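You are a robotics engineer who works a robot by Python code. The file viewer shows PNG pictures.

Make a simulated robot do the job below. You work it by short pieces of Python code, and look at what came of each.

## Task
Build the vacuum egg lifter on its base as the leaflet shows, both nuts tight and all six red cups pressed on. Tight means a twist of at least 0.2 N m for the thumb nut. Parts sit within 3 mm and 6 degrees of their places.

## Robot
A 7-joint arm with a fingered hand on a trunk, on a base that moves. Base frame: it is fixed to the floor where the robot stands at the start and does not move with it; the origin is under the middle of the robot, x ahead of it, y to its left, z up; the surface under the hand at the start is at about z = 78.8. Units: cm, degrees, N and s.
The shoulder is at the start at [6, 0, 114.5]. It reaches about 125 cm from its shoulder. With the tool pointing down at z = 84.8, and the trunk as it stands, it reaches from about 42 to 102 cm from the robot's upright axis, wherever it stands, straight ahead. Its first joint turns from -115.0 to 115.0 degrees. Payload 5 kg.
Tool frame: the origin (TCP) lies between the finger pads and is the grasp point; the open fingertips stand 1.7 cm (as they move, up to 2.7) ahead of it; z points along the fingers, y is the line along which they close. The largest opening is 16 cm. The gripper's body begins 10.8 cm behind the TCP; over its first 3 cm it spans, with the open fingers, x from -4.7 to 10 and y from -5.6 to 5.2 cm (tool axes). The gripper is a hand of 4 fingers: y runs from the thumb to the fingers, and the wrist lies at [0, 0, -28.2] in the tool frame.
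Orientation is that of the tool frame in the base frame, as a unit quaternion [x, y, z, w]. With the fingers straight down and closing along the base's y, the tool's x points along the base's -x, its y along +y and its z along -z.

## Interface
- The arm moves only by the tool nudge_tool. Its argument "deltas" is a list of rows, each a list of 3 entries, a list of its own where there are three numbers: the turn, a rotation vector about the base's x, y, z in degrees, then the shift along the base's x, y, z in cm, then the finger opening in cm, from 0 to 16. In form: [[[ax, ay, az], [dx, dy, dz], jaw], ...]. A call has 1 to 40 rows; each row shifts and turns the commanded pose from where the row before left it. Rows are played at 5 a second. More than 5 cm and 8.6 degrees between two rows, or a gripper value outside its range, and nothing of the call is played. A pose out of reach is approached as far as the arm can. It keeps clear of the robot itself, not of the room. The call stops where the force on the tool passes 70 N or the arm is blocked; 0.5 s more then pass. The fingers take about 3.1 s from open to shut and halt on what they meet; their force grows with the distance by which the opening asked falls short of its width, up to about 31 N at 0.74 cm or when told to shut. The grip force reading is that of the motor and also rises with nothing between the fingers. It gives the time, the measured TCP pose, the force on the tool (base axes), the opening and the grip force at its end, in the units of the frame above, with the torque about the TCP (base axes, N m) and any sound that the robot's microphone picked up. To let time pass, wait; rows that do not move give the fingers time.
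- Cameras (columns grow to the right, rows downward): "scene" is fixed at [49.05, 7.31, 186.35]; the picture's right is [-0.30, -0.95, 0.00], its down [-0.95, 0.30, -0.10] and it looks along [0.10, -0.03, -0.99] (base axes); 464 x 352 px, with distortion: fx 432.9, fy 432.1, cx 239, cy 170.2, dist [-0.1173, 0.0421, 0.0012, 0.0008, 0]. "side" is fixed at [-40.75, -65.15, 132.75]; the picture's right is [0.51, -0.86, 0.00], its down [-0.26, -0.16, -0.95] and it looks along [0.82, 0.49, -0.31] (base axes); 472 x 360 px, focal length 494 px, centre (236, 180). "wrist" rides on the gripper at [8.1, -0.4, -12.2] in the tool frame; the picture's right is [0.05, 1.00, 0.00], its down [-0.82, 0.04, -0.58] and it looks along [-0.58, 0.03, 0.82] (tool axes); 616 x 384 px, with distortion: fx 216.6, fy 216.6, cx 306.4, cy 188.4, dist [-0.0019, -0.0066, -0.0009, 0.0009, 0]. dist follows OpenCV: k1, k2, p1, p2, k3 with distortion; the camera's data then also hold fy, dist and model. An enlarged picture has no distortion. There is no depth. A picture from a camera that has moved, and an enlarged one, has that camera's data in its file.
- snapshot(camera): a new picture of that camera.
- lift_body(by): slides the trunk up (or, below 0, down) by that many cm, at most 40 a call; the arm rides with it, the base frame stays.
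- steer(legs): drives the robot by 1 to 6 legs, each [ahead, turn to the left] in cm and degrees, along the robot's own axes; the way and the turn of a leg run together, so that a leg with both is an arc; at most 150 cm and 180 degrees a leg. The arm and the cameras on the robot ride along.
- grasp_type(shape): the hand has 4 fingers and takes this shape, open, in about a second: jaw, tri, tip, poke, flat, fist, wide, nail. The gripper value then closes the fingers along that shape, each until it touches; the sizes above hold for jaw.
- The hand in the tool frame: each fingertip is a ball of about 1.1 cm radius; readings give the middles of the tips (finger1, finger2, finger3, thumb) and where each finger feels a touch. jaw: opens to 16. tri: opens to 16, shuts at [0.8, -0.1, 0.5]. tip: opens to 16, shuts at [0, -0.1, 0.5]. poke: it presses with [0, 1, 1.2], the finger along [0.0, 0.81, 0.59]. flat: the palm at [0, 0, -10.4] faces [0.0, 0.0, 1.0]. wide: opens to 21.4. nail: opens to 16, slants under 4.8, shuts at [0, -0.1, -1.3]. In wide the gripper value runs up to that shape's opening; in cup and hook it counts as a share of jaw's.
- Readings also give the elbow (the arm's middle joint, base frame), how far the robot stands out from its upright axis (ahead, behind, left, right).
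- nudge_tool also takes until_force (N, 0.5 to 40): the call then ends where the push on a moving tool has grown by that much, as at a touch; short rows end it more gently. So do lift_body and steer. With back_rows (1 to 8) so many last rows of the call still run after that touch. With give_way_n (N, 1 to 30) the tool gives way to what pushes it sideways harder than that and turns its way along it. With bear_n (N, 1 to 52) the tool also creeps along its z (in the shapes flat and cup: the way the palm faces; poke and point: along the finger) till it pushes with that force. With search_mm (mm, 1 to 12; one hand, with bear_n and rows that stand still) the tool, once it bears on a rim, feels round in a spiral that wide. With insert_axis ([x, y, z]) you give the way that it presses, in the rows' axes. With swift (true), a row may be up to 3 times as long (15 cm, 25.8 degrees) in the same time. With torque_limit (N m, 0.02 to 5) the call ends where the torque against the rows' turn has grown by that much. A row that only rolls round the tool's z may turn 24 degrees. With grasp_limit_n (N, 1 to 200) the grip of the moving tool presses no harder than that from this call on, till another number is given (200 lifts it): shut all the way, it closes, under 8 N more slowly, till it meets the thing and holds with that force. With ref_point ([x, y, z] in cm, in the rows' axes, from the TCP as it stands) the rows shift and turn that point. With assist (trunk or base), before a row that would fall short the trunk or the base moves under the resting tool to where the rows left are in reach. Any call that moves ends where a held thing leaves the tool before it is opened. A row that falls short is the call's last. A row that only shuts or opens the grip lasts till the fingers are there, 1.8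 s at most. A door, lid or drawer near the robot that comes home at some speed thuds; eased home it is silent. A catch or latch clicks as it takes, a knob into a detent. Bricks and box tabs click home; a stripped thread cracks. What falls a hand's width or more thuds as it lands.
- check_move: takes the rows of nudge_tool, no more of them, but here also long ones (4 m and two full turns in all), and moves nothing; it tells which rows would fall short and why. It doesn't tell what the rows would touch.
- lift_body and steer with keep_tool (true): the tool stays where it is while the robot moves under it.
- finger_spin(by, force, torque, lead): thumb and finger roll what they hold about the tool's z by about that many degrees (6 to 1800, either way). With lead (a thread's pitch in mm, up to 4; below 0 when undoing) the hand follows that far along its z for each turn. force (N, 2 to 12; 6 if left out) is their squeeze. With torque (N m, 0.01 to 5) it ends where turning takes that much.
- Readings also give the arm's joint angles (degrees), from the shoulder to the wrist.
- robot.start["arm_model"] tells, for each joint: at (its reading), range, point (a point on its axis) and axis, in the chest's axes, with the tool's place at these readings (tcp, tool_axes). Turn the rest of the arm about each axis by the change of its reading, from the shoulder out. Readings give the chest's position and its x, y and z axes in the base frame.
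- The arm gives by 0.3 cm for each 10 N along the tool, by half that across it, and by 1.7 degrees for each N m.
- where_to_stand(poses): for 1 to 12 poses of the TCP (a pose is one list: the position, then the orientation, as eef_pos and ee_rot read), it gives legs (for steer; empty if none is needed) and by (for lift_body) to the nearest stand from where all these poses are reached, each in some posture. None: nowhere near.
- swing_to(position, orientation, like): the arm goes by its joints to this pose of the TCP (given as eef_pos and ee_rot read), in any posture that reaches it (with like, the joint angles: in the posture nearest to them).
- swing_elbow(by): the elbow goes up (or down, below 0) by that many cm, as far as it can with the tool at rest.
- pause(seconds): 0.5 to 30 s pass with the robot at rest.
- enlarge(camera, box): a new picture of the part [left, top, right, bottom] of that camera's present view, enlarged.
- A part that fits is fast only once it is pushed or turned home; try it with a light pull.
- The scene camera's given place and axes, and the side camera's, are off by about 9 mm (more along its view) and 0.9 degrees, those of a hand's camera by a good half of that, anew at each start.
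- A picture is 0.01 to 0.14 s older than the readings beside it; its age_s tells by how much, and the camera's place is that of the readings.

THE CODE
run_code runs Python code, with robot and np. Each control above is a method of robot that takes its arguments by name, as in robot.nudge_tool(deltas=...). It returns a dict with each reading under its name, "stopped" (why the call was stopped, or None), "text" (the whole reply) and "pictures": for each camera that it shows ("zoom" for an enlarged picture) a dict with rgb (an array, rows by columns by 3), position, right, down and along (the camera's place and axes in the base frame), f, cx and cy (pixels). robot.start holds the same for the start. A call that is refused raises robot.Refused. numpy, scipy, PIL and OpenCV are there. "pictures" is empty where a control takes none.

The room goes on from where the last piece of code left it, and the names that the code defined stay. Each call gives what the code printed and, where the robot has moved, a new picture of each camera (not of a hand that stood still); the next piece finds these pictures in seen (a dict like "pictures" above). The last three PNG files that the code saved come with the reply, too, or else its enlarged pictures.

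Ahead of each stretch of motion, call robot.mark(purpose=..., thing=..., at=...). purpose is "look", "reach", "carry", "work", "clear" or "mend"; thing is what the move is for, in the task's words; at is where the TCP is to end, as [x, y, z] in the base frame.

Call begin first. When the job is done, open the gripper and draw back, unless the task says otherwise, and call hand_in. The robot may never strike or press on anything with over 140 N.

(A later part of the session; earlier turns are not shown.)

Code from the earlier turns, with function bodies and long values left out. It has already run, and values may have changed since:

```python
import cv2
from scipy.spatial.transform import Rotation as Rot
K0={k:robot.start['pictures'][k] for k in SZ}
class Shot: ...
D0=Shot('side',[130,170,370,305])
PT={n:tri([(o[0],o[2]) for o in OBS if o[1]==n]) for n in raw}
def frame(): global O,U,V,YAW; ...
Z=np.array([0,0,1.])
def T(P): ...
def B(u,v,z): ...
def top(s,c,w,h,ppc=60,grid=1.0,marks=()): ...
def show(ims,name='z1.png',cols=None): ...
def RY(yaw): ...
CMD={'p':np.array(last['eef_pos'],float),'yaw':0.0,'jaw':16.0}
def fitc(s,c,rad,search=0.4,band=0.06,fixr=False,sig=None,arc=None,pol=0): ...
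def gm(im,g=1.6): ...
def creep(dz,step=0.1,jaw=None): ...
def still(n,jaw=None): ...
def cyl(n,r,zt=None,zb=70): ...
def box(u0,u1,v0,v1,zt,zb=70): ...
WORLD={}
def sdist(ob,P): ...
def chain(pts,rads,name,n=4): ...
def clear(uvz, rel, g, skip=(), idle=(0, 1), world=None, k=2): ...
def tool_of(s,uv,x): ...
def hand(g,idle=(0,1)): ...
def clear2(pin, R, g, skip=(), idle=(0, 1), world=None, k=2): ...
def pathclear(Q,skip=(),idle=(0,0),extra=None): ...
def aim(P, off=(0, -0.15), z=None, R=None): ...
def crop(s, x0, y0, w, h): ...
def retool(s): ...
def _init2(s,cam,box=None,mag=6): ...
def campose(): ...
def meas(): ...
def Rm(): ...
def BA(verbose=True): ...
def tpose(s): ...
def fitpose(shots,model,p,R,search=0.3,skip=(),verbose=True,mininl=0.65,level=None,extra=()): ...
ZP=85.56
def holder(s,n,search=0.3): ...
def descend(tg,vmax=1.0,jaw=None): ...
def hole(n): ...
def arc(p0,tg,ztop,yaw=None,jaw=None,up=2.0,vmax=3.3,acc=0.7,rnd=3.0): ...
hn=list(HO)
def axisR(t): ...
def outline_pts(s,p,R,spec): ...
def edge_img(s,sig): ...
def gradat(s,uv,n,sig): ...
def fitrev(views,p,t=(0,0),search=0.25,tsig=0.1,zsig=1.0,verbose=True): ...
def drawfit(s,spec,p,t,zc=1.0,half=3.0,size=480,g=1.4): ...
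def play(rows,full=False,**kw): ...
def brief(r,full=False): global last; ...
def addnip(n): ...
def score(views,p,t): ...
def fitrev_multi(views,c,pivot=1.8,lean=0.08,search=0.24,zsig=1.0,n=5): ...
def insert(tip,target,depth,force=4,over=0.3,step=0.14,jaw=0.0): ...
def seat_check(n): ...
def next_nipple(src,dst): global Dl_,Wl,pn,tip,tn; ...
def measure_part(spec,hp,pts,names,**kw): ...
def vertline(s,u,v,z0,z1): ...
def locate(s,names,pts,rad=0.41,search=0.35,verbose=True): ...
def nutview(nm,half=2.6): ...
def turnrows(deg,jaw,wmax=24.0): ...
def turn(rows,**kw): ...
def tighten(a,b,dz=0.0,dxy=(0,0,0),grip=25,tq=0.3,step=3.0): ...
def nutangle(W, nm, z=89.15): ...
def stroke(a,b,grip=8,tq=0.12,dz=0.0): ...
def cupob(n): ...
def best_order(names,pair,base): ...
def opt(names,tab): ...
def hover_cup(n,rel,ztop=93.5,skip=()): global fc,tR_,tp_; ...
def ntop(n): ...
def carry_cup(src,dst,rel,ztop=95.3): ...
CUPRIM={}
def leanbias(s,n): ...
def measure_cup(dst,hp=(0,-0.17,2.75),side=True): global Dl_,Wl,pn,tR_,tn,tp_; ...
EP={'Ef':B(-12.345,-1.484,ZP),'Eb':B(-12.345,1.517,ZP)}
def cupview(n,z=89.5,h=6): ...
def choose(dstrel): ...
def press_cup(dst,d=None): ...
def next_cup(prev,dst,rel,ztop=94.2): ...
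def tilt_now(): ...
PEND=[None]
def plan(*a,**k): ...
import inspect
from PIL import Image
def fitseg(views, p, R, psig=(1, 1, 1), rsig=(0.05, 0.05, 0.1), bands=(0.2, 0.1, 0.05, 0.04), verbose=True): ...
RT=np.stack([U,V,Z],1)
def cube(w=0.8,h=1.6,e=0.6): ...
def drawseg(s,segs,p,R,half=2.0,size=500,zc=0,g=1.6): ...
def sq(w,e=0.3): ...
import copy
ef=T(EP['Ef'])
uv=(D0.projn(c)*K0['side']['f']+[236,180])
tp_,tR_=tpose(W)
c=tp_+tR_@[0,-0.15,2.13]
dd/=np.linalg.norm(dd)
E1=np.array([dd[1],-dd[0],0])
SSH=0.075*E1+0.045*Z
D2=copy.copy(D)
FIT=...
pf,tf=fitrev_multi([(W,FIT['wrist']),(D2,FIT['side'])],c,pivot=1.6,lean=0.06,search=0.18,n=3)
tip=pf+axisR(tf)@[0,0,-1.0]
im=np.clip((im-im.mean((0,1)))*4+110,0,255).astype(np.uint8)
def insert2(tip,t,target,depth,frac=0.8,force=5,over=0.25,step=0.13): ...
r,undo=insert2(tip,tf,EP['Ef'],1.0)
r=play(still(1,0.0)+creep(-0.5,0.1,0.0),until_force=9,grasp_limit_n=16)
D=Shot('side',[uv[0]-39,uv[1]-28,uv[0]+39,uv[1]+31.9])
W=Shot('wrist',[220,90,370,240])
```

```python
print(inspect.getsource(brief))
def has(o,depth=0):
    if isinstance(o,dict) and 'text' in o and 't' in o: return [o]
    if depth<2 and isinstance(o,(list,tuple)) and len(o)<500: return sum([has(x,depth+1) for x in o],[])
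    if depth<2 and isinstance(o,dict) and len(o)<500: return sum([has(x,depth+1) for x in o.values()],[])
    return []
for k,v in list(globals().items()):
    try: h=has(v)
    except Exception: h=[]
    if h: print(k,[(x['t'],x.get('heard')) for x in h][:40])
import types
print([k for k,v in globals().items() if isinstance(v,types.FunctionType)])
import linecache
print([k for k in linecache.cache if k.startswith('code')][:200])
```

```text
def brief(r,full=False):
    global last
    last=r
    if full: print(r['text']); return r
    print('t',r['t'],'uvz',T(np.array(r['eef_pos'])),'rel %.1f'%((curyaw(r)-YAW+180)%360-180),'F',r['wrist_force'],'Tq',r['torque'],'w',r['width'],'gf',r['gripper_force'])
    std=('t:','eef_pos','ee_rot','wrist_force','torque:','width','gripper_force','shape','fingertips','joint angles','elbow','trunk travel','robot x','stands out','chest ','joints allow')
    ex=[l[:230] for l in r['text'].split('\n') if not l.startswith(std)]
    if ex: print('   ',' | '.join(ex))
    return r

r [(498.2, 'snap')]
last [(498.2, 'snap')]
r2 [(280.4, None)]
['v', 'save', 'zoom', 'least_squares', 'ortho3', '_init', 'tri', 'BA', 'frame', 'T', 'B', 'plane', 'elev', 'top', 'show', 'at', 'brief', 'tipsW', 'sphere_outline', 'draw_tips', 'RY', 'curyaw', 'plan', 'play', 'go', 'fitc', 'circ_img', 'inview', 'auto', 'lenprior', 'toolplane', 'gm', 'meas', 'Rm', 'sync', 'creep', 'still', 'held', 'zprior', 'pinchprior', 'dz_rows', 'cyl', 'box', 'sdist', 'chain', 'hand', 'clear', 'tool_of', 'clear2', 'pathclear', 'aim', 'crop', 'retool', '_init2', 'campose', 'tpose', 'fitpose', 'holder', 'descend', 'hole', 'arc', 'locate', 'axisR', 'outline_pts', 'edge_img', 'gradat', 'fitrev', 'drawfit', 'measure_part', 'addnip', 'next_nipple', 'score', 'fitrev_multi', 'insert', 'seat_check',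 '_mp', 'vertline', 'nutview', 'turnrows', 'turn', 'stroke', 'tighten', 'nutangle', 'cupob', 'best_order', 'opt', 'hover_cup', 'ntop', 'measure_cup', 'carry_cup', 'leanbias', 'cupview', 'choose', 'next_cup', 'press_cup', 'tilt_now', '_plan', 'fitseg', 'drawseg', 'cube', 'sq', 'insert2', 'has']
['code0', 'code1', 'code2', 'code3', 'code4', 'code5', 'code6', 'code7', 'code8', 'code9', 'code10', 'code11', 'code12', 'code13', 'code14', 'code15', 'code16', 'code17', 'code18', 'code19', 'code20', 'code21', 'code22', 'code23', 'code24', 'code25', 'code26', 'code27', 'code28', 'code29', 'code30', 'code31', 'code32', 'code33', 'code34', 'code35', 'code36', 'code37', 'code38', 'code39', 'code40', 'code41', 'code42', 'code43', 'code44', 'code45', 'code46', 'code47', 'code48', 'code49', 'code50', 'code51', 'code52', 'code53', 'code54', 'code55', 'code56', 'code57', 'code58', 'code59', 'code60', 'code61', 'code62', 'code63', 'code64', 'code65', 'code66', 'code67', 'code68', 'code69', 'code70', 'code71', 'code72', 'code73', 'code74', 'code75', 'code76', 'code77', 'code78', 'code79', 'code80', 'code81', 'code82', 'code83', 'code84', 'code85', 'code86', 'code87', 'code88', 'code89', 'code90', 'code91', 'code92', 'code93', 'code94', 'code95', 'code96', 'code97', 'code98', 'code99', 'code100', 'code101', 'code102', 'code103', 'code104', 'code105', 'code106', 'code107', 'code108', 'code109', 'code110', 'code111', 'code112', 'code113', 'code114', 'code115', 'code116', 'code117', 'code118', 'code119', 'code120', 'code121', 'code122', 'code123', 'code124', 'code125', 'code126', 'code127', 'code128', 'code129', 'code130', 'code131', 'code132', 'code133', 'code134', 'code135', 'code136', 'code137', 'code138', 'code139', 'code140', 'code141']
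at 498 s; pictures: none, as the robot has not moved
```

```python
WORLD['fit']=('c',ef[0],ef[1],0.74,ZP+2.4,ZP)
for rel in range(24,60,3):
    R_=RY(YAW+rel).as_matrix()
    print(rel,clear(T(aim(EP['Eb'],(0,-0.17),ZP+3.2,R_)),rel,1.2,k=2),clear(T(aim(EP['Eb'],(0,-0.17),ZP+3.35,R_)),rel,1.2,k=2),clear(T(aim(EP['Eb'],(0,-0.17),ZP+3.35,R_)),rel,2.3,k=1))
print(undo,tilt_now())
```

```text
24 [(0.13, 'grey', 'thumb'), (0.22, 'nutL', 'thumb')] [(0.26, 'nutL', 'thumb'), (0.27, 'grey', 'thumb')] [(0.19, 'nutL', 'thumb')]
27 [(0.14, 'grey', 'thumb'), (0.33, 'nutL', 'thumb')] [(0.28, 'grey', 'thumb'), (0.36, 'nutL', 'thumb')] [(0.2, 'grey', 'thumb')]
30 [(0.16, 'grey', 'thumb'), (0.45, 'nutL', 'thumb')] [(0.3, 'grey', 'thumb'), (0.46, 'nutL', 'thumb')] [(0.2, 'grey', 'thumb')]
33 [(0.17, 'grey', 'thumb'), (0.57, 'nutL', 'thumb')] [(0.31, 'grey', 'thumb'), (0.57, 'nutL', 'thumb')] [(0.21, 'grey', 'thumb')]
36 [(0.2, 'grey', 'thumb'), (0.6, 'fit', 'finger')] [(0.33, 'grey', 'thumb'), (0.63, 'fit', 'finger')] [(0.21, 'grey', 'thumb')]
39 [(0.22, 'grey', 'thumb'), (0.5, 'fit', 'finger')] [(0.36, 'grey', 'thumb'), (0.53, 'fit', 'finger')] [(0.22, 'grey', 'thumb')]
42 [(0.25, 'grey', 'thumb'), (0.41, 'fit', 'finger')] [(0.38, 'grey', 'thumb'), (0.43, 'fit', 'finger')] [(0.24, 'grey', 'thumb')]
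45 [(0.28, 'grey', 'thumb'), (0.31, 'fit', 'finger')] [(0.34, 'fit', 'finger'), (0.41, 'grey', 'thumb')] [(0.27, 'grey', 'thumb')]
48 [(0.22, 'fit', 'finger'), (0.32, 'grey', 'thumb')] [(0.25, 'fit', 'finger'), (0.44, 'grey', 'thumb')] [(0.22, 'fit', 'finger')]
51 [(0.12, 'fit', 'finger'), (0.35, 'grey', 'thumb')] [(0.15, 'fit', 'finger'), (0.48, 'grey', 'thumb')] [(0.1, 'fit', 'finger')]
54 [(0.03, 'fit', 'finger'), (0.4, 'grey', 'thumb')] [(0.06, 'fit', 'finger'), (0.52, 'grey', 'thumb')] [(-0.02, 'fit', 'finger')]
57 [(-0.06, 'fit', 'finger'), (0.44, 'grey', 'thumb')] [(-0.02, 'fit', 'finger'), (0.56, 'grey', 'thumb')] [(-0.14, 'fit', 'finger')]
[-0.379 -2.856  0.   ] [-0.244 -2.47   0.   ]
at 498 s; pictures: none, as the robot has not moved
```

```python
robot.mark(purpose='clear',thing='push-in fitting',at=list(CMD['p']+[0,0,4]))
play([[[0,0,0],[0,0,0.55],1.6]]+still(1,2.5))
PEND[0]=undo
REL=39; Rr=RY(YAW+REL).as_matrix()
p0=CMD['p'].copy(); tg=aim(PT['sil'],(0,-0.15),86.4,Rr)
a=p0.copy(); a[2]=91.6; b=tg.copy(); b[2]=90.0
rows,Q=plan([(a,),(b,YAW+REL,2.7),(tg,)],vmax=3.3,acc=0.9,rnd=2.0,wmax=8.3)
pc=pathclear(Q[2:],skip=['fit','sil'],idle=(0,1)); print(len(rows),pc,pathclear(Q[2:],idle=(0,1))); assert pc[0][0][0]>0.3
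robot.mark(purpose='reach',thing='silencer',at=list(aim(PT['sil'],(0,-0.15),83.25,Rr)))
r=play(rows); print('tilt',tilt_now())
W=Shot('wrist',[200,0,520,230]); nm2=['npB3','npB2','npF3','npF2']
locate(W,nm2+['fith'],[PT[k]*[1,1,0]+79.92*Z for k in nm2]+[B(-29.01,8.0,79.92)],0.468,search=0.45)
tp_,tR_=tpose(W); print('vision-cmd',T(tp_)-T(CMD['p']))
SIL={'wrist':[('side',0.7,0.8,3.2,7),('cap',[(0.7,3.35),(0.65,3.5),(0.55,3.62)],-80,80,13),('cap',[(0.7,0.6)],140,220,7)]}
ps,ts=fitrev([(W,SIL['wrist'])],PT['sil']*[1,1,0]+79.95*Z,search=0.3,tsig=0.004,zsig=0.02); print('in tool',(ps-tp_)@tR_)
uv=(D0.projn(EP['Ef']+1.5*Z)*K0['side']['f']+[236,180]); D=Shot('side',[uv[0]-39,uv[1]-30,uv[0]+39,uv[1]+29.9]); D.p0=D.p0+SSH
show([drawfit(W,SIL['wrist'],ps,ts,1.8,2.2,550,1.2),drawfit(D,FIT['side'],EP['Ef'],np.zeros(2),1.2,2.2,550,1.5)],'z1.png')
```

```text
t 499.7 uvz [-12.357  -1.687  87.48 ] rel 90.2 F [0.4, -0.3, 2.4] Tq [0.01, -0.05, 0.0] w 2.44 gf 0.1
    read-cmd [-0.042 -0.056  0.209] 0.32 tips [0.04, 2.33, 0.55] [0.04, -2.54, 0.45] idle [3.03, 12.28, -1.29]
12 [((1.49, 'nutL', 'thumb'), array([-12.7,  -1.3,  90.4])), ((2.17, 'nutL', 'thumb'), array([-13. ,  -1. ,  91.3]))] [((1.23, 'fit', 'finger'), array([-12.7,  -1.3,  90.4])), ((1.67, 'sil', 'thumb'), array([-21.5,   7.8,  86.4]))]
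t 502.5 uvz [-21.574   7.895  86.42 ] rel 39.1 F [0.9, -0.9, -0.3] Tq [0.01, -0.02, -0.03] w 2.5 gf 0.1
    read-cmd [ 0.044 -0.011  0.031] 0.09 tips [-0.01, 2.33, 0.59] [-0.02, -2.59, 0.43] idle [2.97, 12.46, -1.48]
tilt [ 0.212  0.063 -0.   ]
locate [('npB3', 1.7), ('npB2', 1.6), ('npF2', 0.8)] [0.09  0.101 0.001] [0.001 0.012 0.048]
vision-cmd [-0.104  0.048  0.043]
fit [-21.526   7.996  79.951] lean(u,v) deg [-0.107  0.142] [('wrist', 32, 34)]
in tool [-0.04  -0.139  6.493]
at 503 s; pictures: scene, wrist, side, z1.png
```

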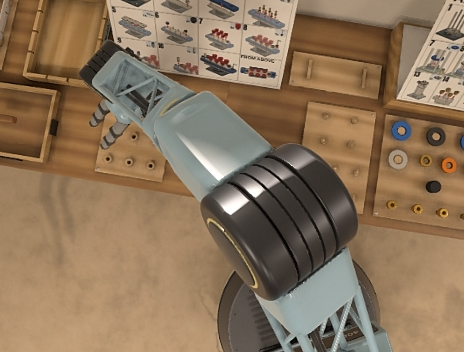

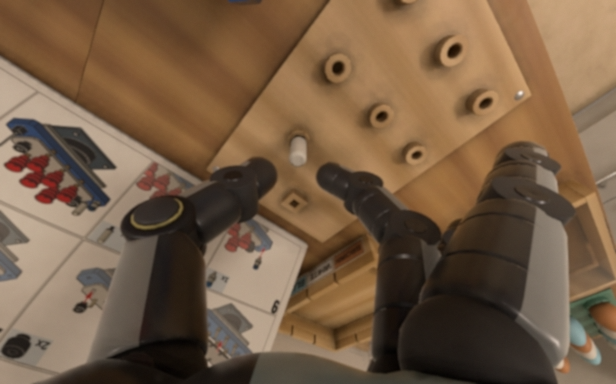

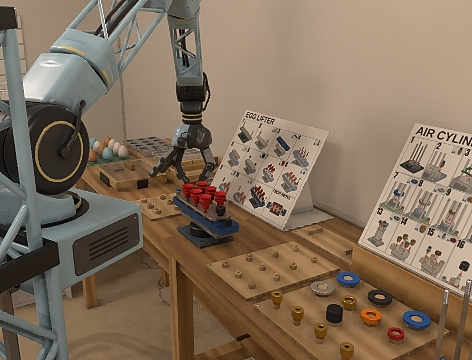

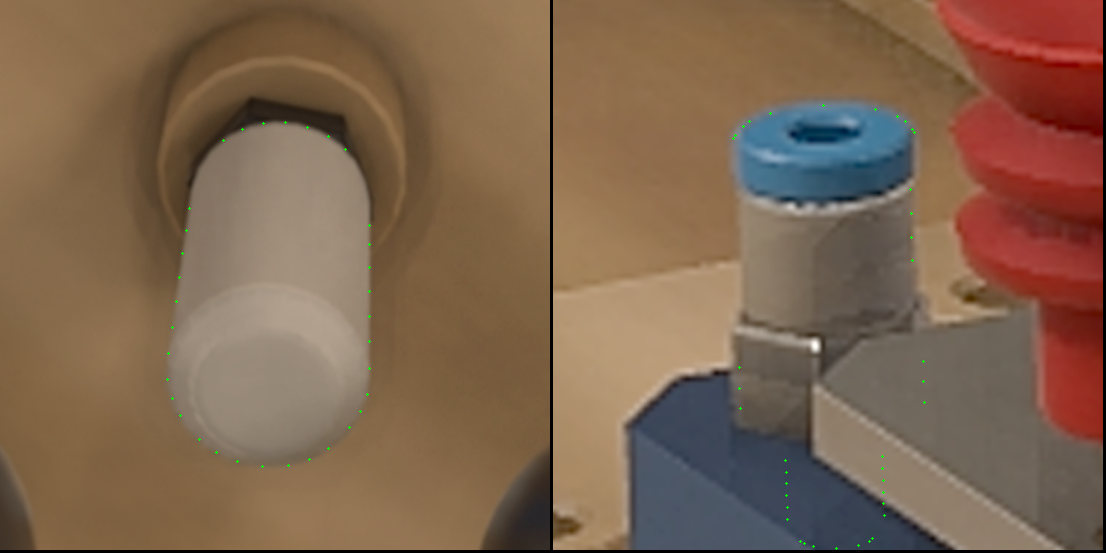

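```python
CMD['p']=tp_.copy()
tg=aim(ps,(0,-0.15),83.2,tR_)
r=play(descend(tg,vmax=0.9,jaw=2.5)+still(1,1.9)+still(2,0.0),grasp_limit_n=8)
assert 0.8<r['width']<1.7 and r['gripper_force']>5 and not r['stopped']
WORLD.pop('sil'); WORLD['silh']=('c',-21.5,8.0,1.0,79.92,70)
p0=CMD['p'].copy(); tg=aim(EP['Eb'],(0,-0.2),ZP+1.1+1.0+3.25,Rr)
rows0=creep(0.3,0.3,0.0)+creep(0.5,0.5,0.0)
sv=dict(CMD); CMD['p']=p0+[0,0,0.8]
a=p0.copy(); a[2]=92.2; b=tg.copy(); b[2]=92.6
rows,Q=plan([(a,),(b,YAW+REL),(tg,)],vmax=3.0,acc=0.7,rnd=3.0,wmax=8.3); CMD.update(sv)
Q2=Q.copy(); Q2[:,4]=1.4; pc=pathclear(Q2,idle=(0,1)); print(len(rows),pc); print((T(Q[:,:3])-[0,0,4.3]).round(1)); assert pc[0][0][0]>0.5
robot.mark(purpose='carry',thing='silencer',at=list(aim(EP['Eb'],(0,-0.15),ZP+3.25,Rr)))
r=play(rows0+rows)
W=Shot('wrist',[170,0,440,260]); tp_,tR_=tpose(W); print('vision',T(tp_),'cmd',T(CMD['p']))
c=tp_+tR_@[0,-0.15,3.25]
uv=(D0.projn(c+Z)*K0['side']['f']+[236,180]); D=Shot('side',[uv[0]-39,uv[1]-30,uv[0]+39,uv[1]+29.9]); D.p0=D.p0+SSH
show([drawseg(W,[],c,RT,2.6,600,0.8),drawseg(D,[],c,RT,3,600,1.0)],'z1.png')
```

```text
t 505.9 uvz [-21.649   7.822  83.21 ] rel 39.4 F [0.0, 0.2, 0.3] Tq [0.0, -0.03, 0.03] w 0.94 gf 8.3
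    mean force: [0.09, 0.05, -0.17] | touch: [-, [-0.05, 0.73, 0.62], -, [-0.03, -0.69, 0.42]]
    read-cmd [-0.088  0.016 -0.002] 0.15 tips [-0.06, 1.52, 0.6] [-0.03, -1.78, 0.36] idle [3.03, 10.78, -0.2]
12 [((1.18, 'nutL', 'thumb'), array([-12.5,   1.4,  90.9])), ((1.25, 'nutL', 'thumb'), array([-12.5,   1.4,  91. ]))]
[[-21.6   7.9  79.7]
 [-21.6   7.9  80.1]
 [-21.6   7.9  81.2]
 [-21.6   7.9  83. ]
 [-21.6   7.9  85.3]
 [-20.6   7.1  87.6]
 [-18.4   5.6  88. ]
 [-16.3   4.1  88.1]
 [-14.6   2.9  88.2]
 [-13.3   2.   88.1]
 [-12.5   1.4  87.6]
 [-12.5   1.4  86.9]
 [-12.5   1.4  86.6]]
t 509.0 uvz [-12.46    1.335  90.93 ] rel 39.1 F [0.7, 0.2, -0.2] Tq [-0.01, -0.02, 0.01] w 0.96 gf 8.0
    touch: [-, [-0.06, 0.61, 0.59], -, [-0.11, -0.77, 0.36]]
    read-cmd [-0.098 -0.036  0.017] 0.13 tips [-0.06, 1.52, 0.6] [-0.03, -1.78, 0.36] idle [2.91, 9.92, 0.27]
vision [-12.386   1.306  90.924] cmd [-12.5     1.391  90.91 ]
at 509 s; pictures: scene, wrist, side, z1.png
```

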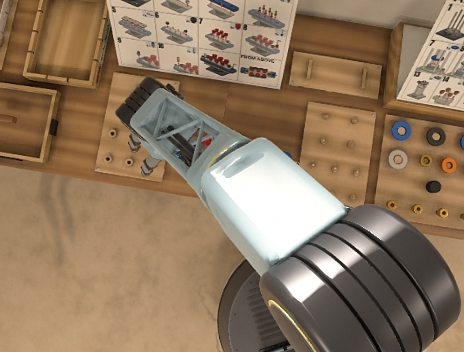

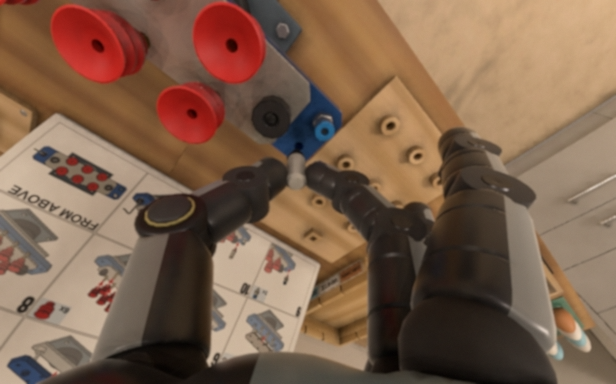

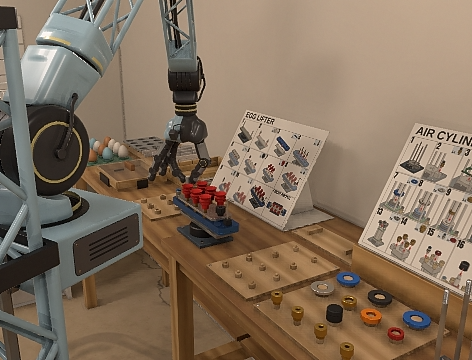

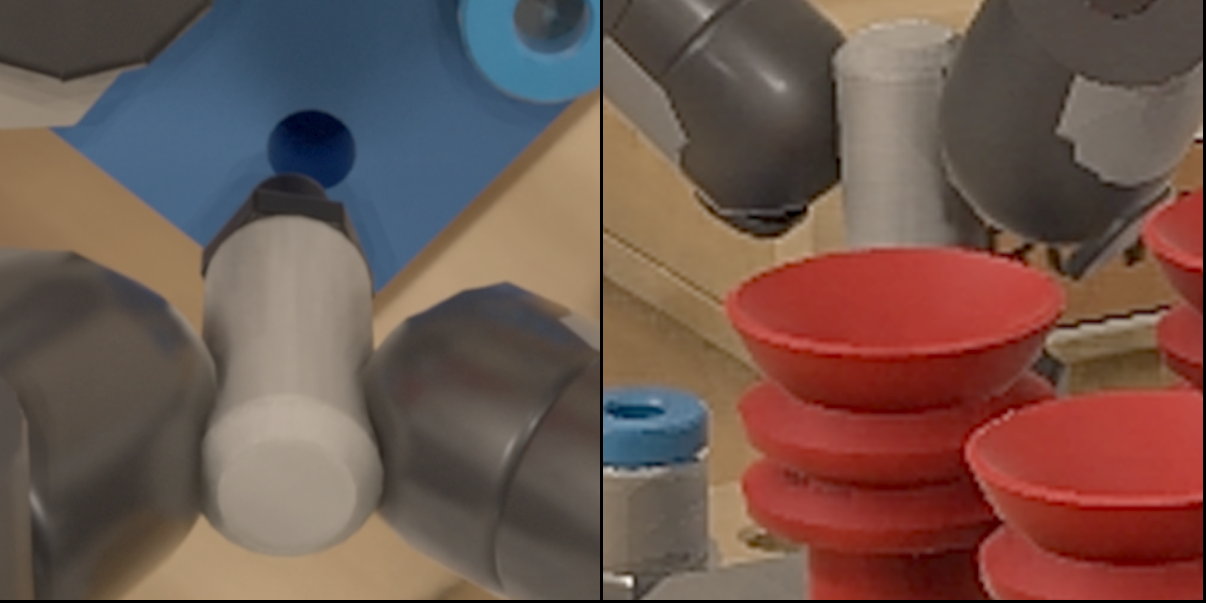

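```python
FITTOP=EP['Ef']+2.4*Z
locate(W,['*Eb','fit','rimF1','rimB1'],[EP['Eb'],FITTOP,CUPRIM['F1'],CUPRIM['B1']],[0.41,0.3,1.595,1.595],search=0.3)
tp_,tR_=tpose(W); print('vision-cmd',T(tp_)-T(CMD['p']))
d_=W.pose()[0]-EP['Eb']; a_=np.degrees(np.arctan2(d_[1],d_[0])); fh=fitc(W,EP['Eb'],0.41,search=0.1,arc=(a_-120,a_+120),fixr=True); print('hole',T(fh['c']),T(EP['Eb']),fh['inl'])
c=tp_+tR_@[0,-0.2,3.25]
SIL={'wrist':[('side',0.7,0.7,1.5,4),('cap',[(0.7,3.35),(0.65,3.5),(0.55,3.62)],-70,70,13),('cap',[(0.7,0.6)],130,230,9),('cap',[(0.385,-0.92),(0.31,-1.0)],140,220,9)],
     'side':[('side',0.7,1.65,2.3,5,(-1,)),('cap',[(0.7,3.35),(0.65,3.5),(0.55,3.62)],-60,35,11)]}
ps,ts=fitrev_multi([(W,SIL['wrist']),(D,SIL['side'])],c,pivot=2.8,lean=0.05,search=0.15,n=3)
tip=ps+axisR(ts)@[0,0,-1.0]; print('in tool',(ps-tp_)@tR_,'tip',T(tip),'d',T(fh['c'])-T(tip),'d in tool',(fh['c']-tip)@tR_)
show([drawfit(W,SIL['wrist'],ps,ts,1.0,2.2,600,1.5),drawfit(D,SIL['side']+[('side',0.7,1.65,2.0,3,(1,))],ps,ts,2.5,1.8,600,1.5)],'z1.png')
```

```text
locate [('*Eb', 0.2), ('fit', 0.3)] [0.135 0.019 0.028] [-0.004  0.013 -0.023]
vision-cmd [0.036 0.026 0.041]
hole [-12.349   1.522  85.56 ] [-12.345   1.517  85.56 ] 1.0
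fit [-12.268   1.624  87.721] lean(u,v) deg [-1.272 -1.241] [('wrist', 32, 39), ('side', 12, 16)]
in tool [-0.035 -0.268  3.231] tip [-12.246   1.645  86.722] d [-0.103 -0.123 -1.162] d in tool [0.031 0.163 1.161]
at 509 s; pictures: z1.png
```

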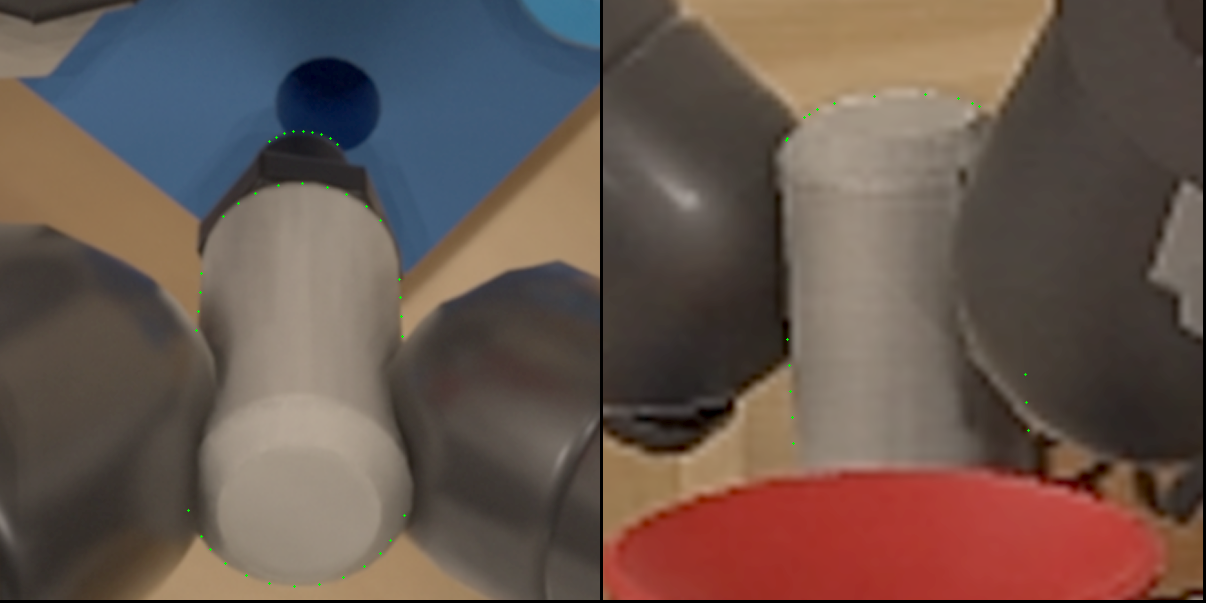

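```python
CMD['p']=tp_.copy()
robot.mark(purpose='work',thing='silencer',at=list(CMD['p']+fh['c']-tip-[0,0,1.0]))
a=axisR(ts)[:,2]; rv=np.cross(a,Z)*0.7; arm=tip-CMD['p']; d=fh['c']-(CMD['p']+Rot.from_rotvec(rv).apply(arm)); gap=-d[2]; d=d*[1,1,0]; h=gap-0.25; rd=np.degrees(rv)*[1,1,0]; undo=-rd
rows=[[list(rd*0.6),list(d*0.6+[0,0,-h*0.35]),0.0],[list(rd*0.4),list(d*0.4+[0,0,-h*0.4]),0.0],[[0,0,0],[0,0,-h*0.25],0.0]]+creep(-1.17,0.13,0.0)+creep(-0.77,0.07,0.0)
z0=CMD['p'][2]; r=play(rows,until_force=5,grasp_limit_n=10); print('went',z0-CMD['p'][2],'expected',gap+1.0,len(rows))
W=Shot('wrist',[220,80,390,250]); locate(W,['fit'],[FITTOP],0.3)
Sx=Shot('side',[165,175,215,212]); Sx.p0=Sx.p0+SSH
show([drawfit(W,SIL['wrist'],EP['Eb'],np.zeros(2),1.8,2.6,550,1.5),drawfit(Sx,SIL['side'],EP['Eb'],np.zeros(2),2.5,3,550,1.5)],'z1.png')
```

```text
t 513.5 uvz [-12.478   1.326  88.67 ] rel 39.2 F [-0.3, -0.2, 0.4] Tq [0.02, 0.04, 0.0] w 0.65 gf 9.6
    touch: [-, [-0.11, 0.59, 0.42], -, [-0.03, -0.84, 0.42]] | heard: snap | stopped in row 20: the force on the tool changed by as much as was asked; the commanded pose now lies on the row's line, as far along as the tool got
    read-cmd [-0.064  0.051  0.   ] 0.06 tips [-0.02, 1.03, 0.55] [-0.02, -1.52, 0.38] idle [2.94, 9.51, 0.37]
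went 2.2020556481962643 expected 2.156085501969173 23
locate [('fit', 0.1)] [ 0.02  -0.1   -0.006] [-0.002 -0.001  0.005]
at 513 s; pictures: scene, wrist, side, z1.png
```

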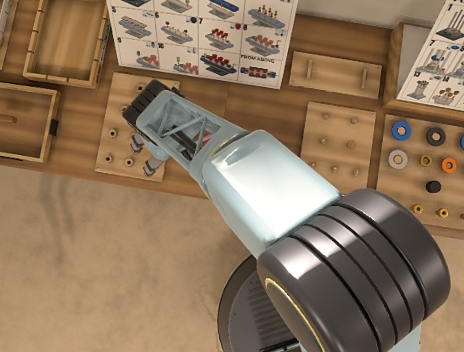

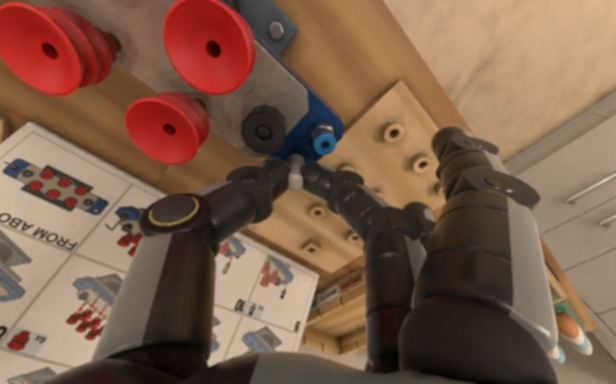

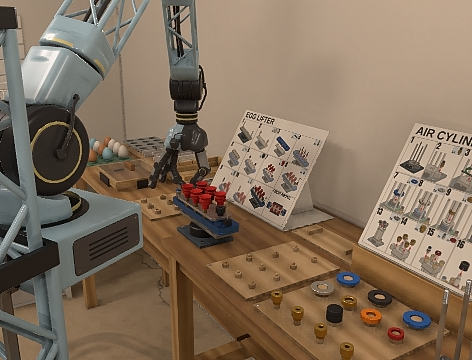

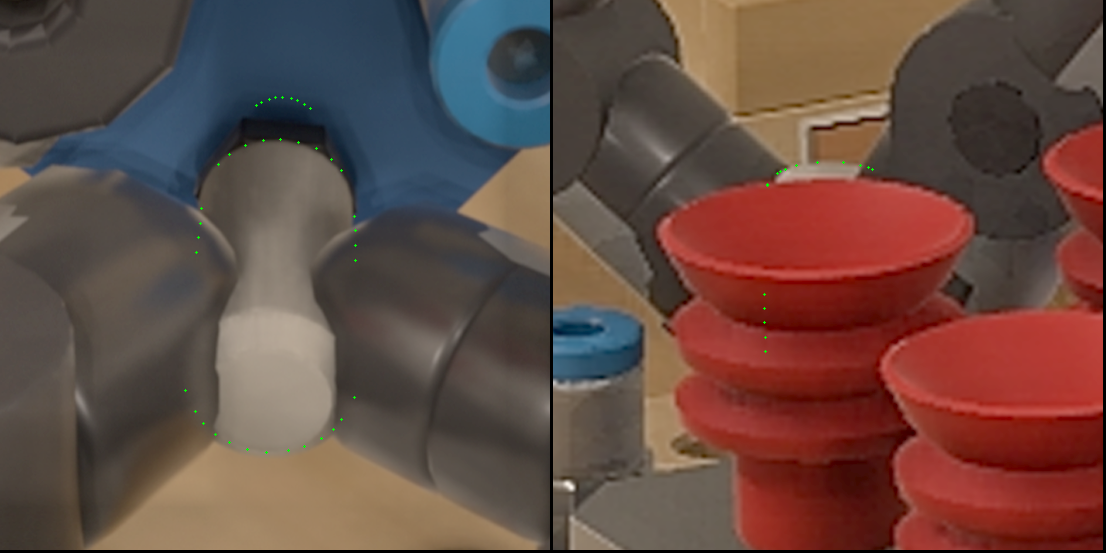

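```python
end=B(-19,-14,104)
robot.mark(purpose='clear',thing='silencer',at=list(end))
play([[[0,0,0],[0,0,0.05],1.7]]+still(1,2.3))
PEND[0]=undo
p0=CMD['p'].copy(); a=p0.copy(); a[2]=96.5
rows,Q=plan([(a,),(end,YAW+39,9.0)],vmax=3.3,acc=0.8,rnd=3.5,wmax=8.3)
pc=pathclear(Q,idle=(0,1)); print(len(rows),pc); assert pc[0][0][0]>0.1
r=play(rows)
a=robot.enlarge(camera='scene',box=[165,115,300,195])['pictures']['zoom']['rgb']; Image.fromarray(cv2.resize(a,None,fx=2,fy=2,interpolation=cv2.INTER_CUBIC)).save('z1.png')
Df=Shot('side',[165,172,250,252]); Image.fromarray(gm(cv2.resize(Df.im,None,fx=2,fy=2,interpolation=cv2.INTER_CUBIC),1.3)).save('z2.png')
```

```text
t 515.4 uvz [-12.639   1.355  88.6  ] rel 39.4 F [3.0, 0.8, -0.9] Tq [0.05, -0.06, 0.1] w 2.28 gf 0.0
    read-cmd [-0.032  0.11  -0.191] 0.26 tips [0.04, 2.05, 0.61] [0.04, -2.38, 0.45] idle [2.99, 12.12, -1.2]
14 [((0.38, 'grey', 'thumb'), array([-12.5,   1.4,  89.1])), ((0.63, 'grey', 'thumb'), array([-12.5,   1.4,  89.3]))]
t 518.7 uvz [-19.068 -14.158 103.87 ] rel 39.0 F [0.9, 0.2, -0.1] Tq [-0.03, 0.0, -0.01] w 7.03 gf 0.0
    read-cmd [-0.134  0.102 -0.134] 0.13 tips [0.04, 4.61, 0.67] [0.03, -4.78, 0.39] idle [2.99, 12.37, -1.44]
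at 519 s; pictures: scene, wrist, side, z1.png, z2.png
```

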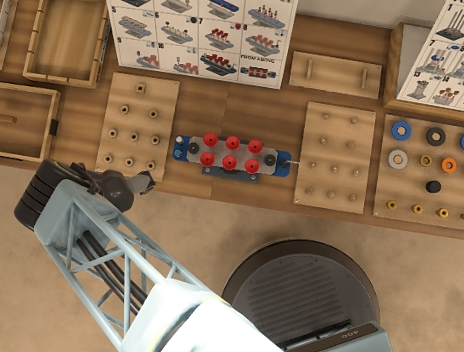

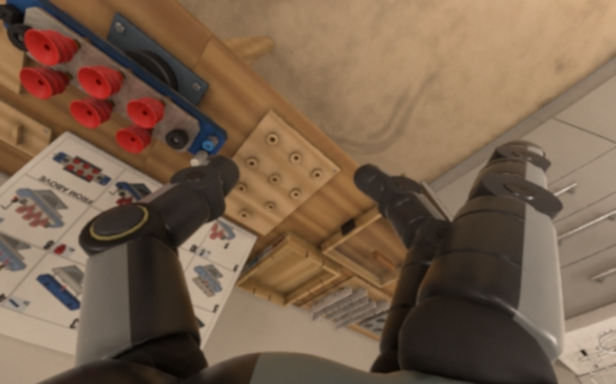

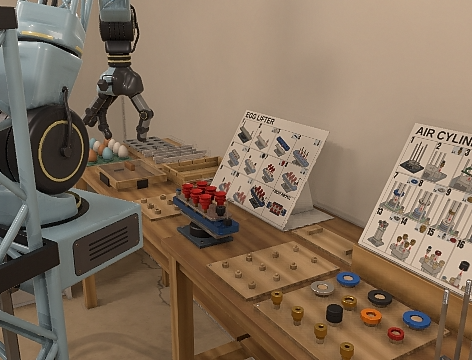

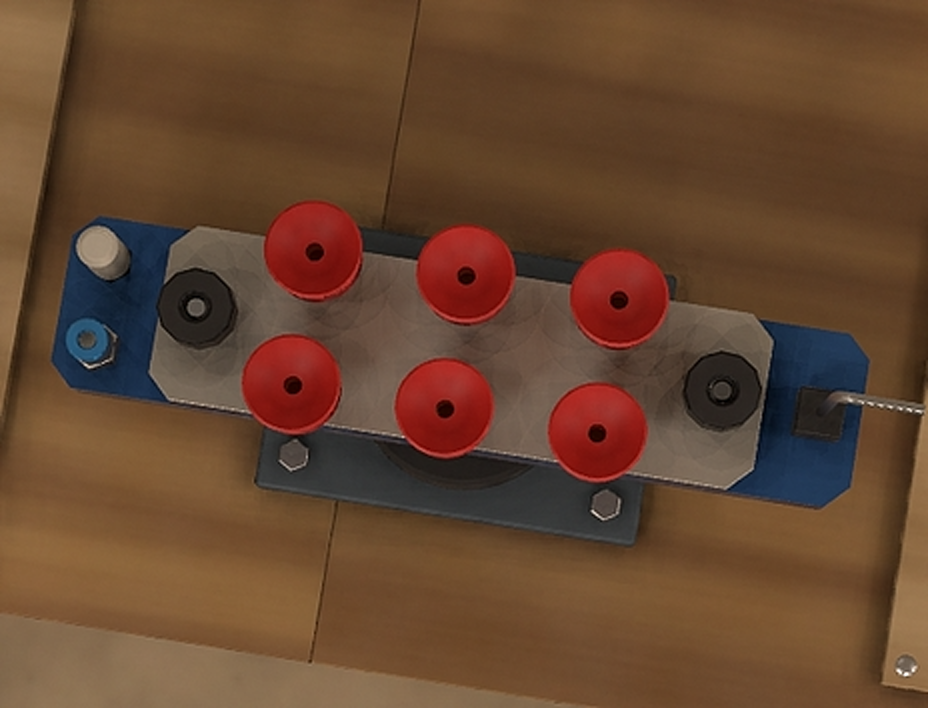

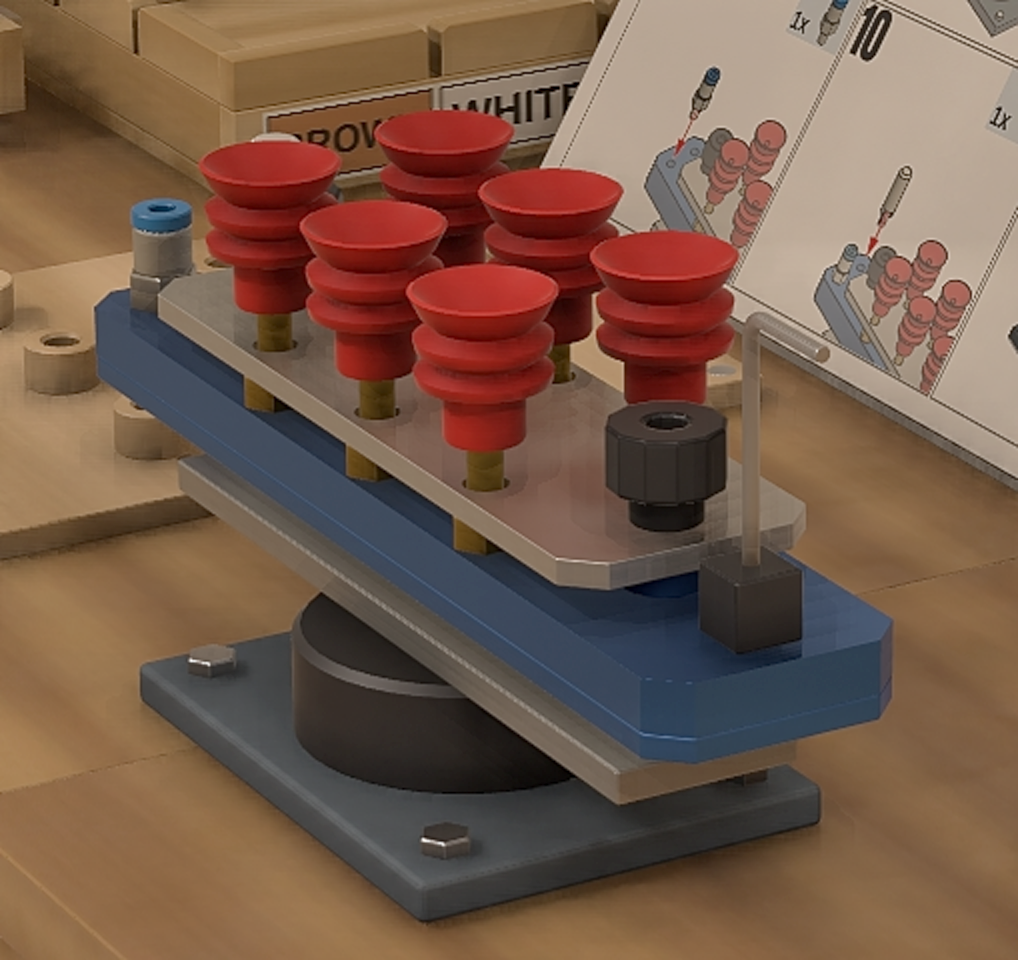

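```python
Sl=Shot('scene',[195,42,285,88]); Image.fromarray(gm(cv2.resize(Sl.im,None,fx=2,fy=2,interpolation=cv2.INTER_CUBIC),1.2)).save('z1.png')
s0=robot.start['pictures']; 
ims=[np.hstack([s0['scene']['rgb'],seen['scene']['rgb']]),np.hstack([s0['side']['rgb'][:,:464],seen['side']['rgb'][:,:464]])]
Image.fromarray(np.vstack(ims)).save('z2.png')
Df.p0=Df.p0+SSH
for n in hn:
    p,t=fitrev([(Df,[('cap',[(1.595,3.32)],-90,90,21)])],hole(n)*[1,1,0]+87.95*Z,search=0,tsig=0.001,zsig=1.0,verbose=False)
    top_=p+3.32*Z; a=Df.proj(top_); b=Df.proj(CUPRIM[n]); ppc=Df.f/((p-Df.pose()[0])@Df.pose()[1][:,2])
    print(n,'rim offset in the side picture (cm right, down)',((a-b)/ppc).round(3))
```

```text
B1 rim offset in the side picture (cm right, down) [ 0.069 -0.04 ]
B2 rim offset in the side picture (cm right, down) [ 0.002 -0.028]
B3 rim offset in the side picture (cm right, down) [ 0.017 -0.028]
F1 rim offset in the side picture (cm right, down) [ 0.082 -0.033]
F2 rim offset in the side picture (cm right, down) [ 0.023 -0.031]
F3 rim offset in the side picture (cm right, down) [ 0.015 -0.034]
at 519 s; pictures: z1.png, z2.png
```

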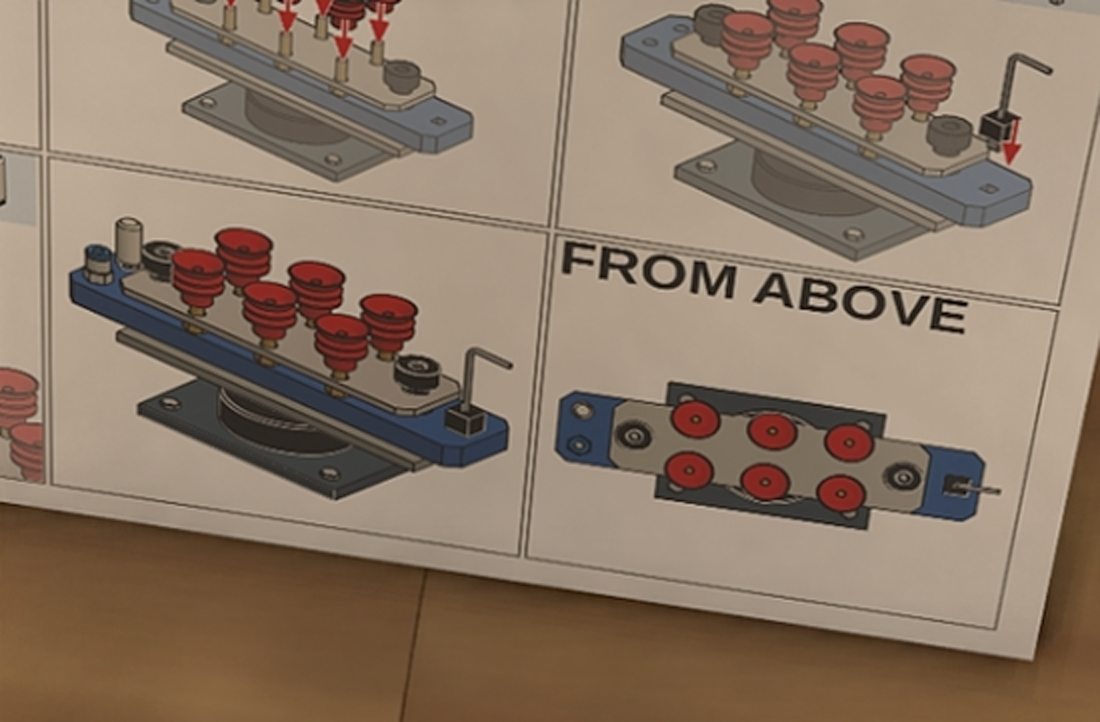

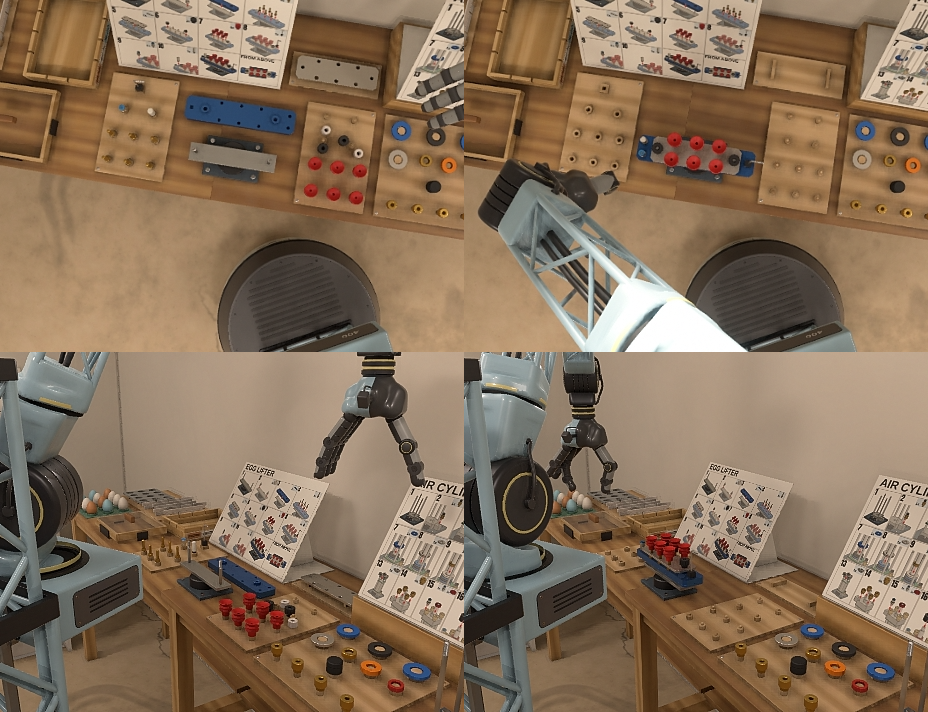

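Request:
hand_in()

```text
Handed in.
```

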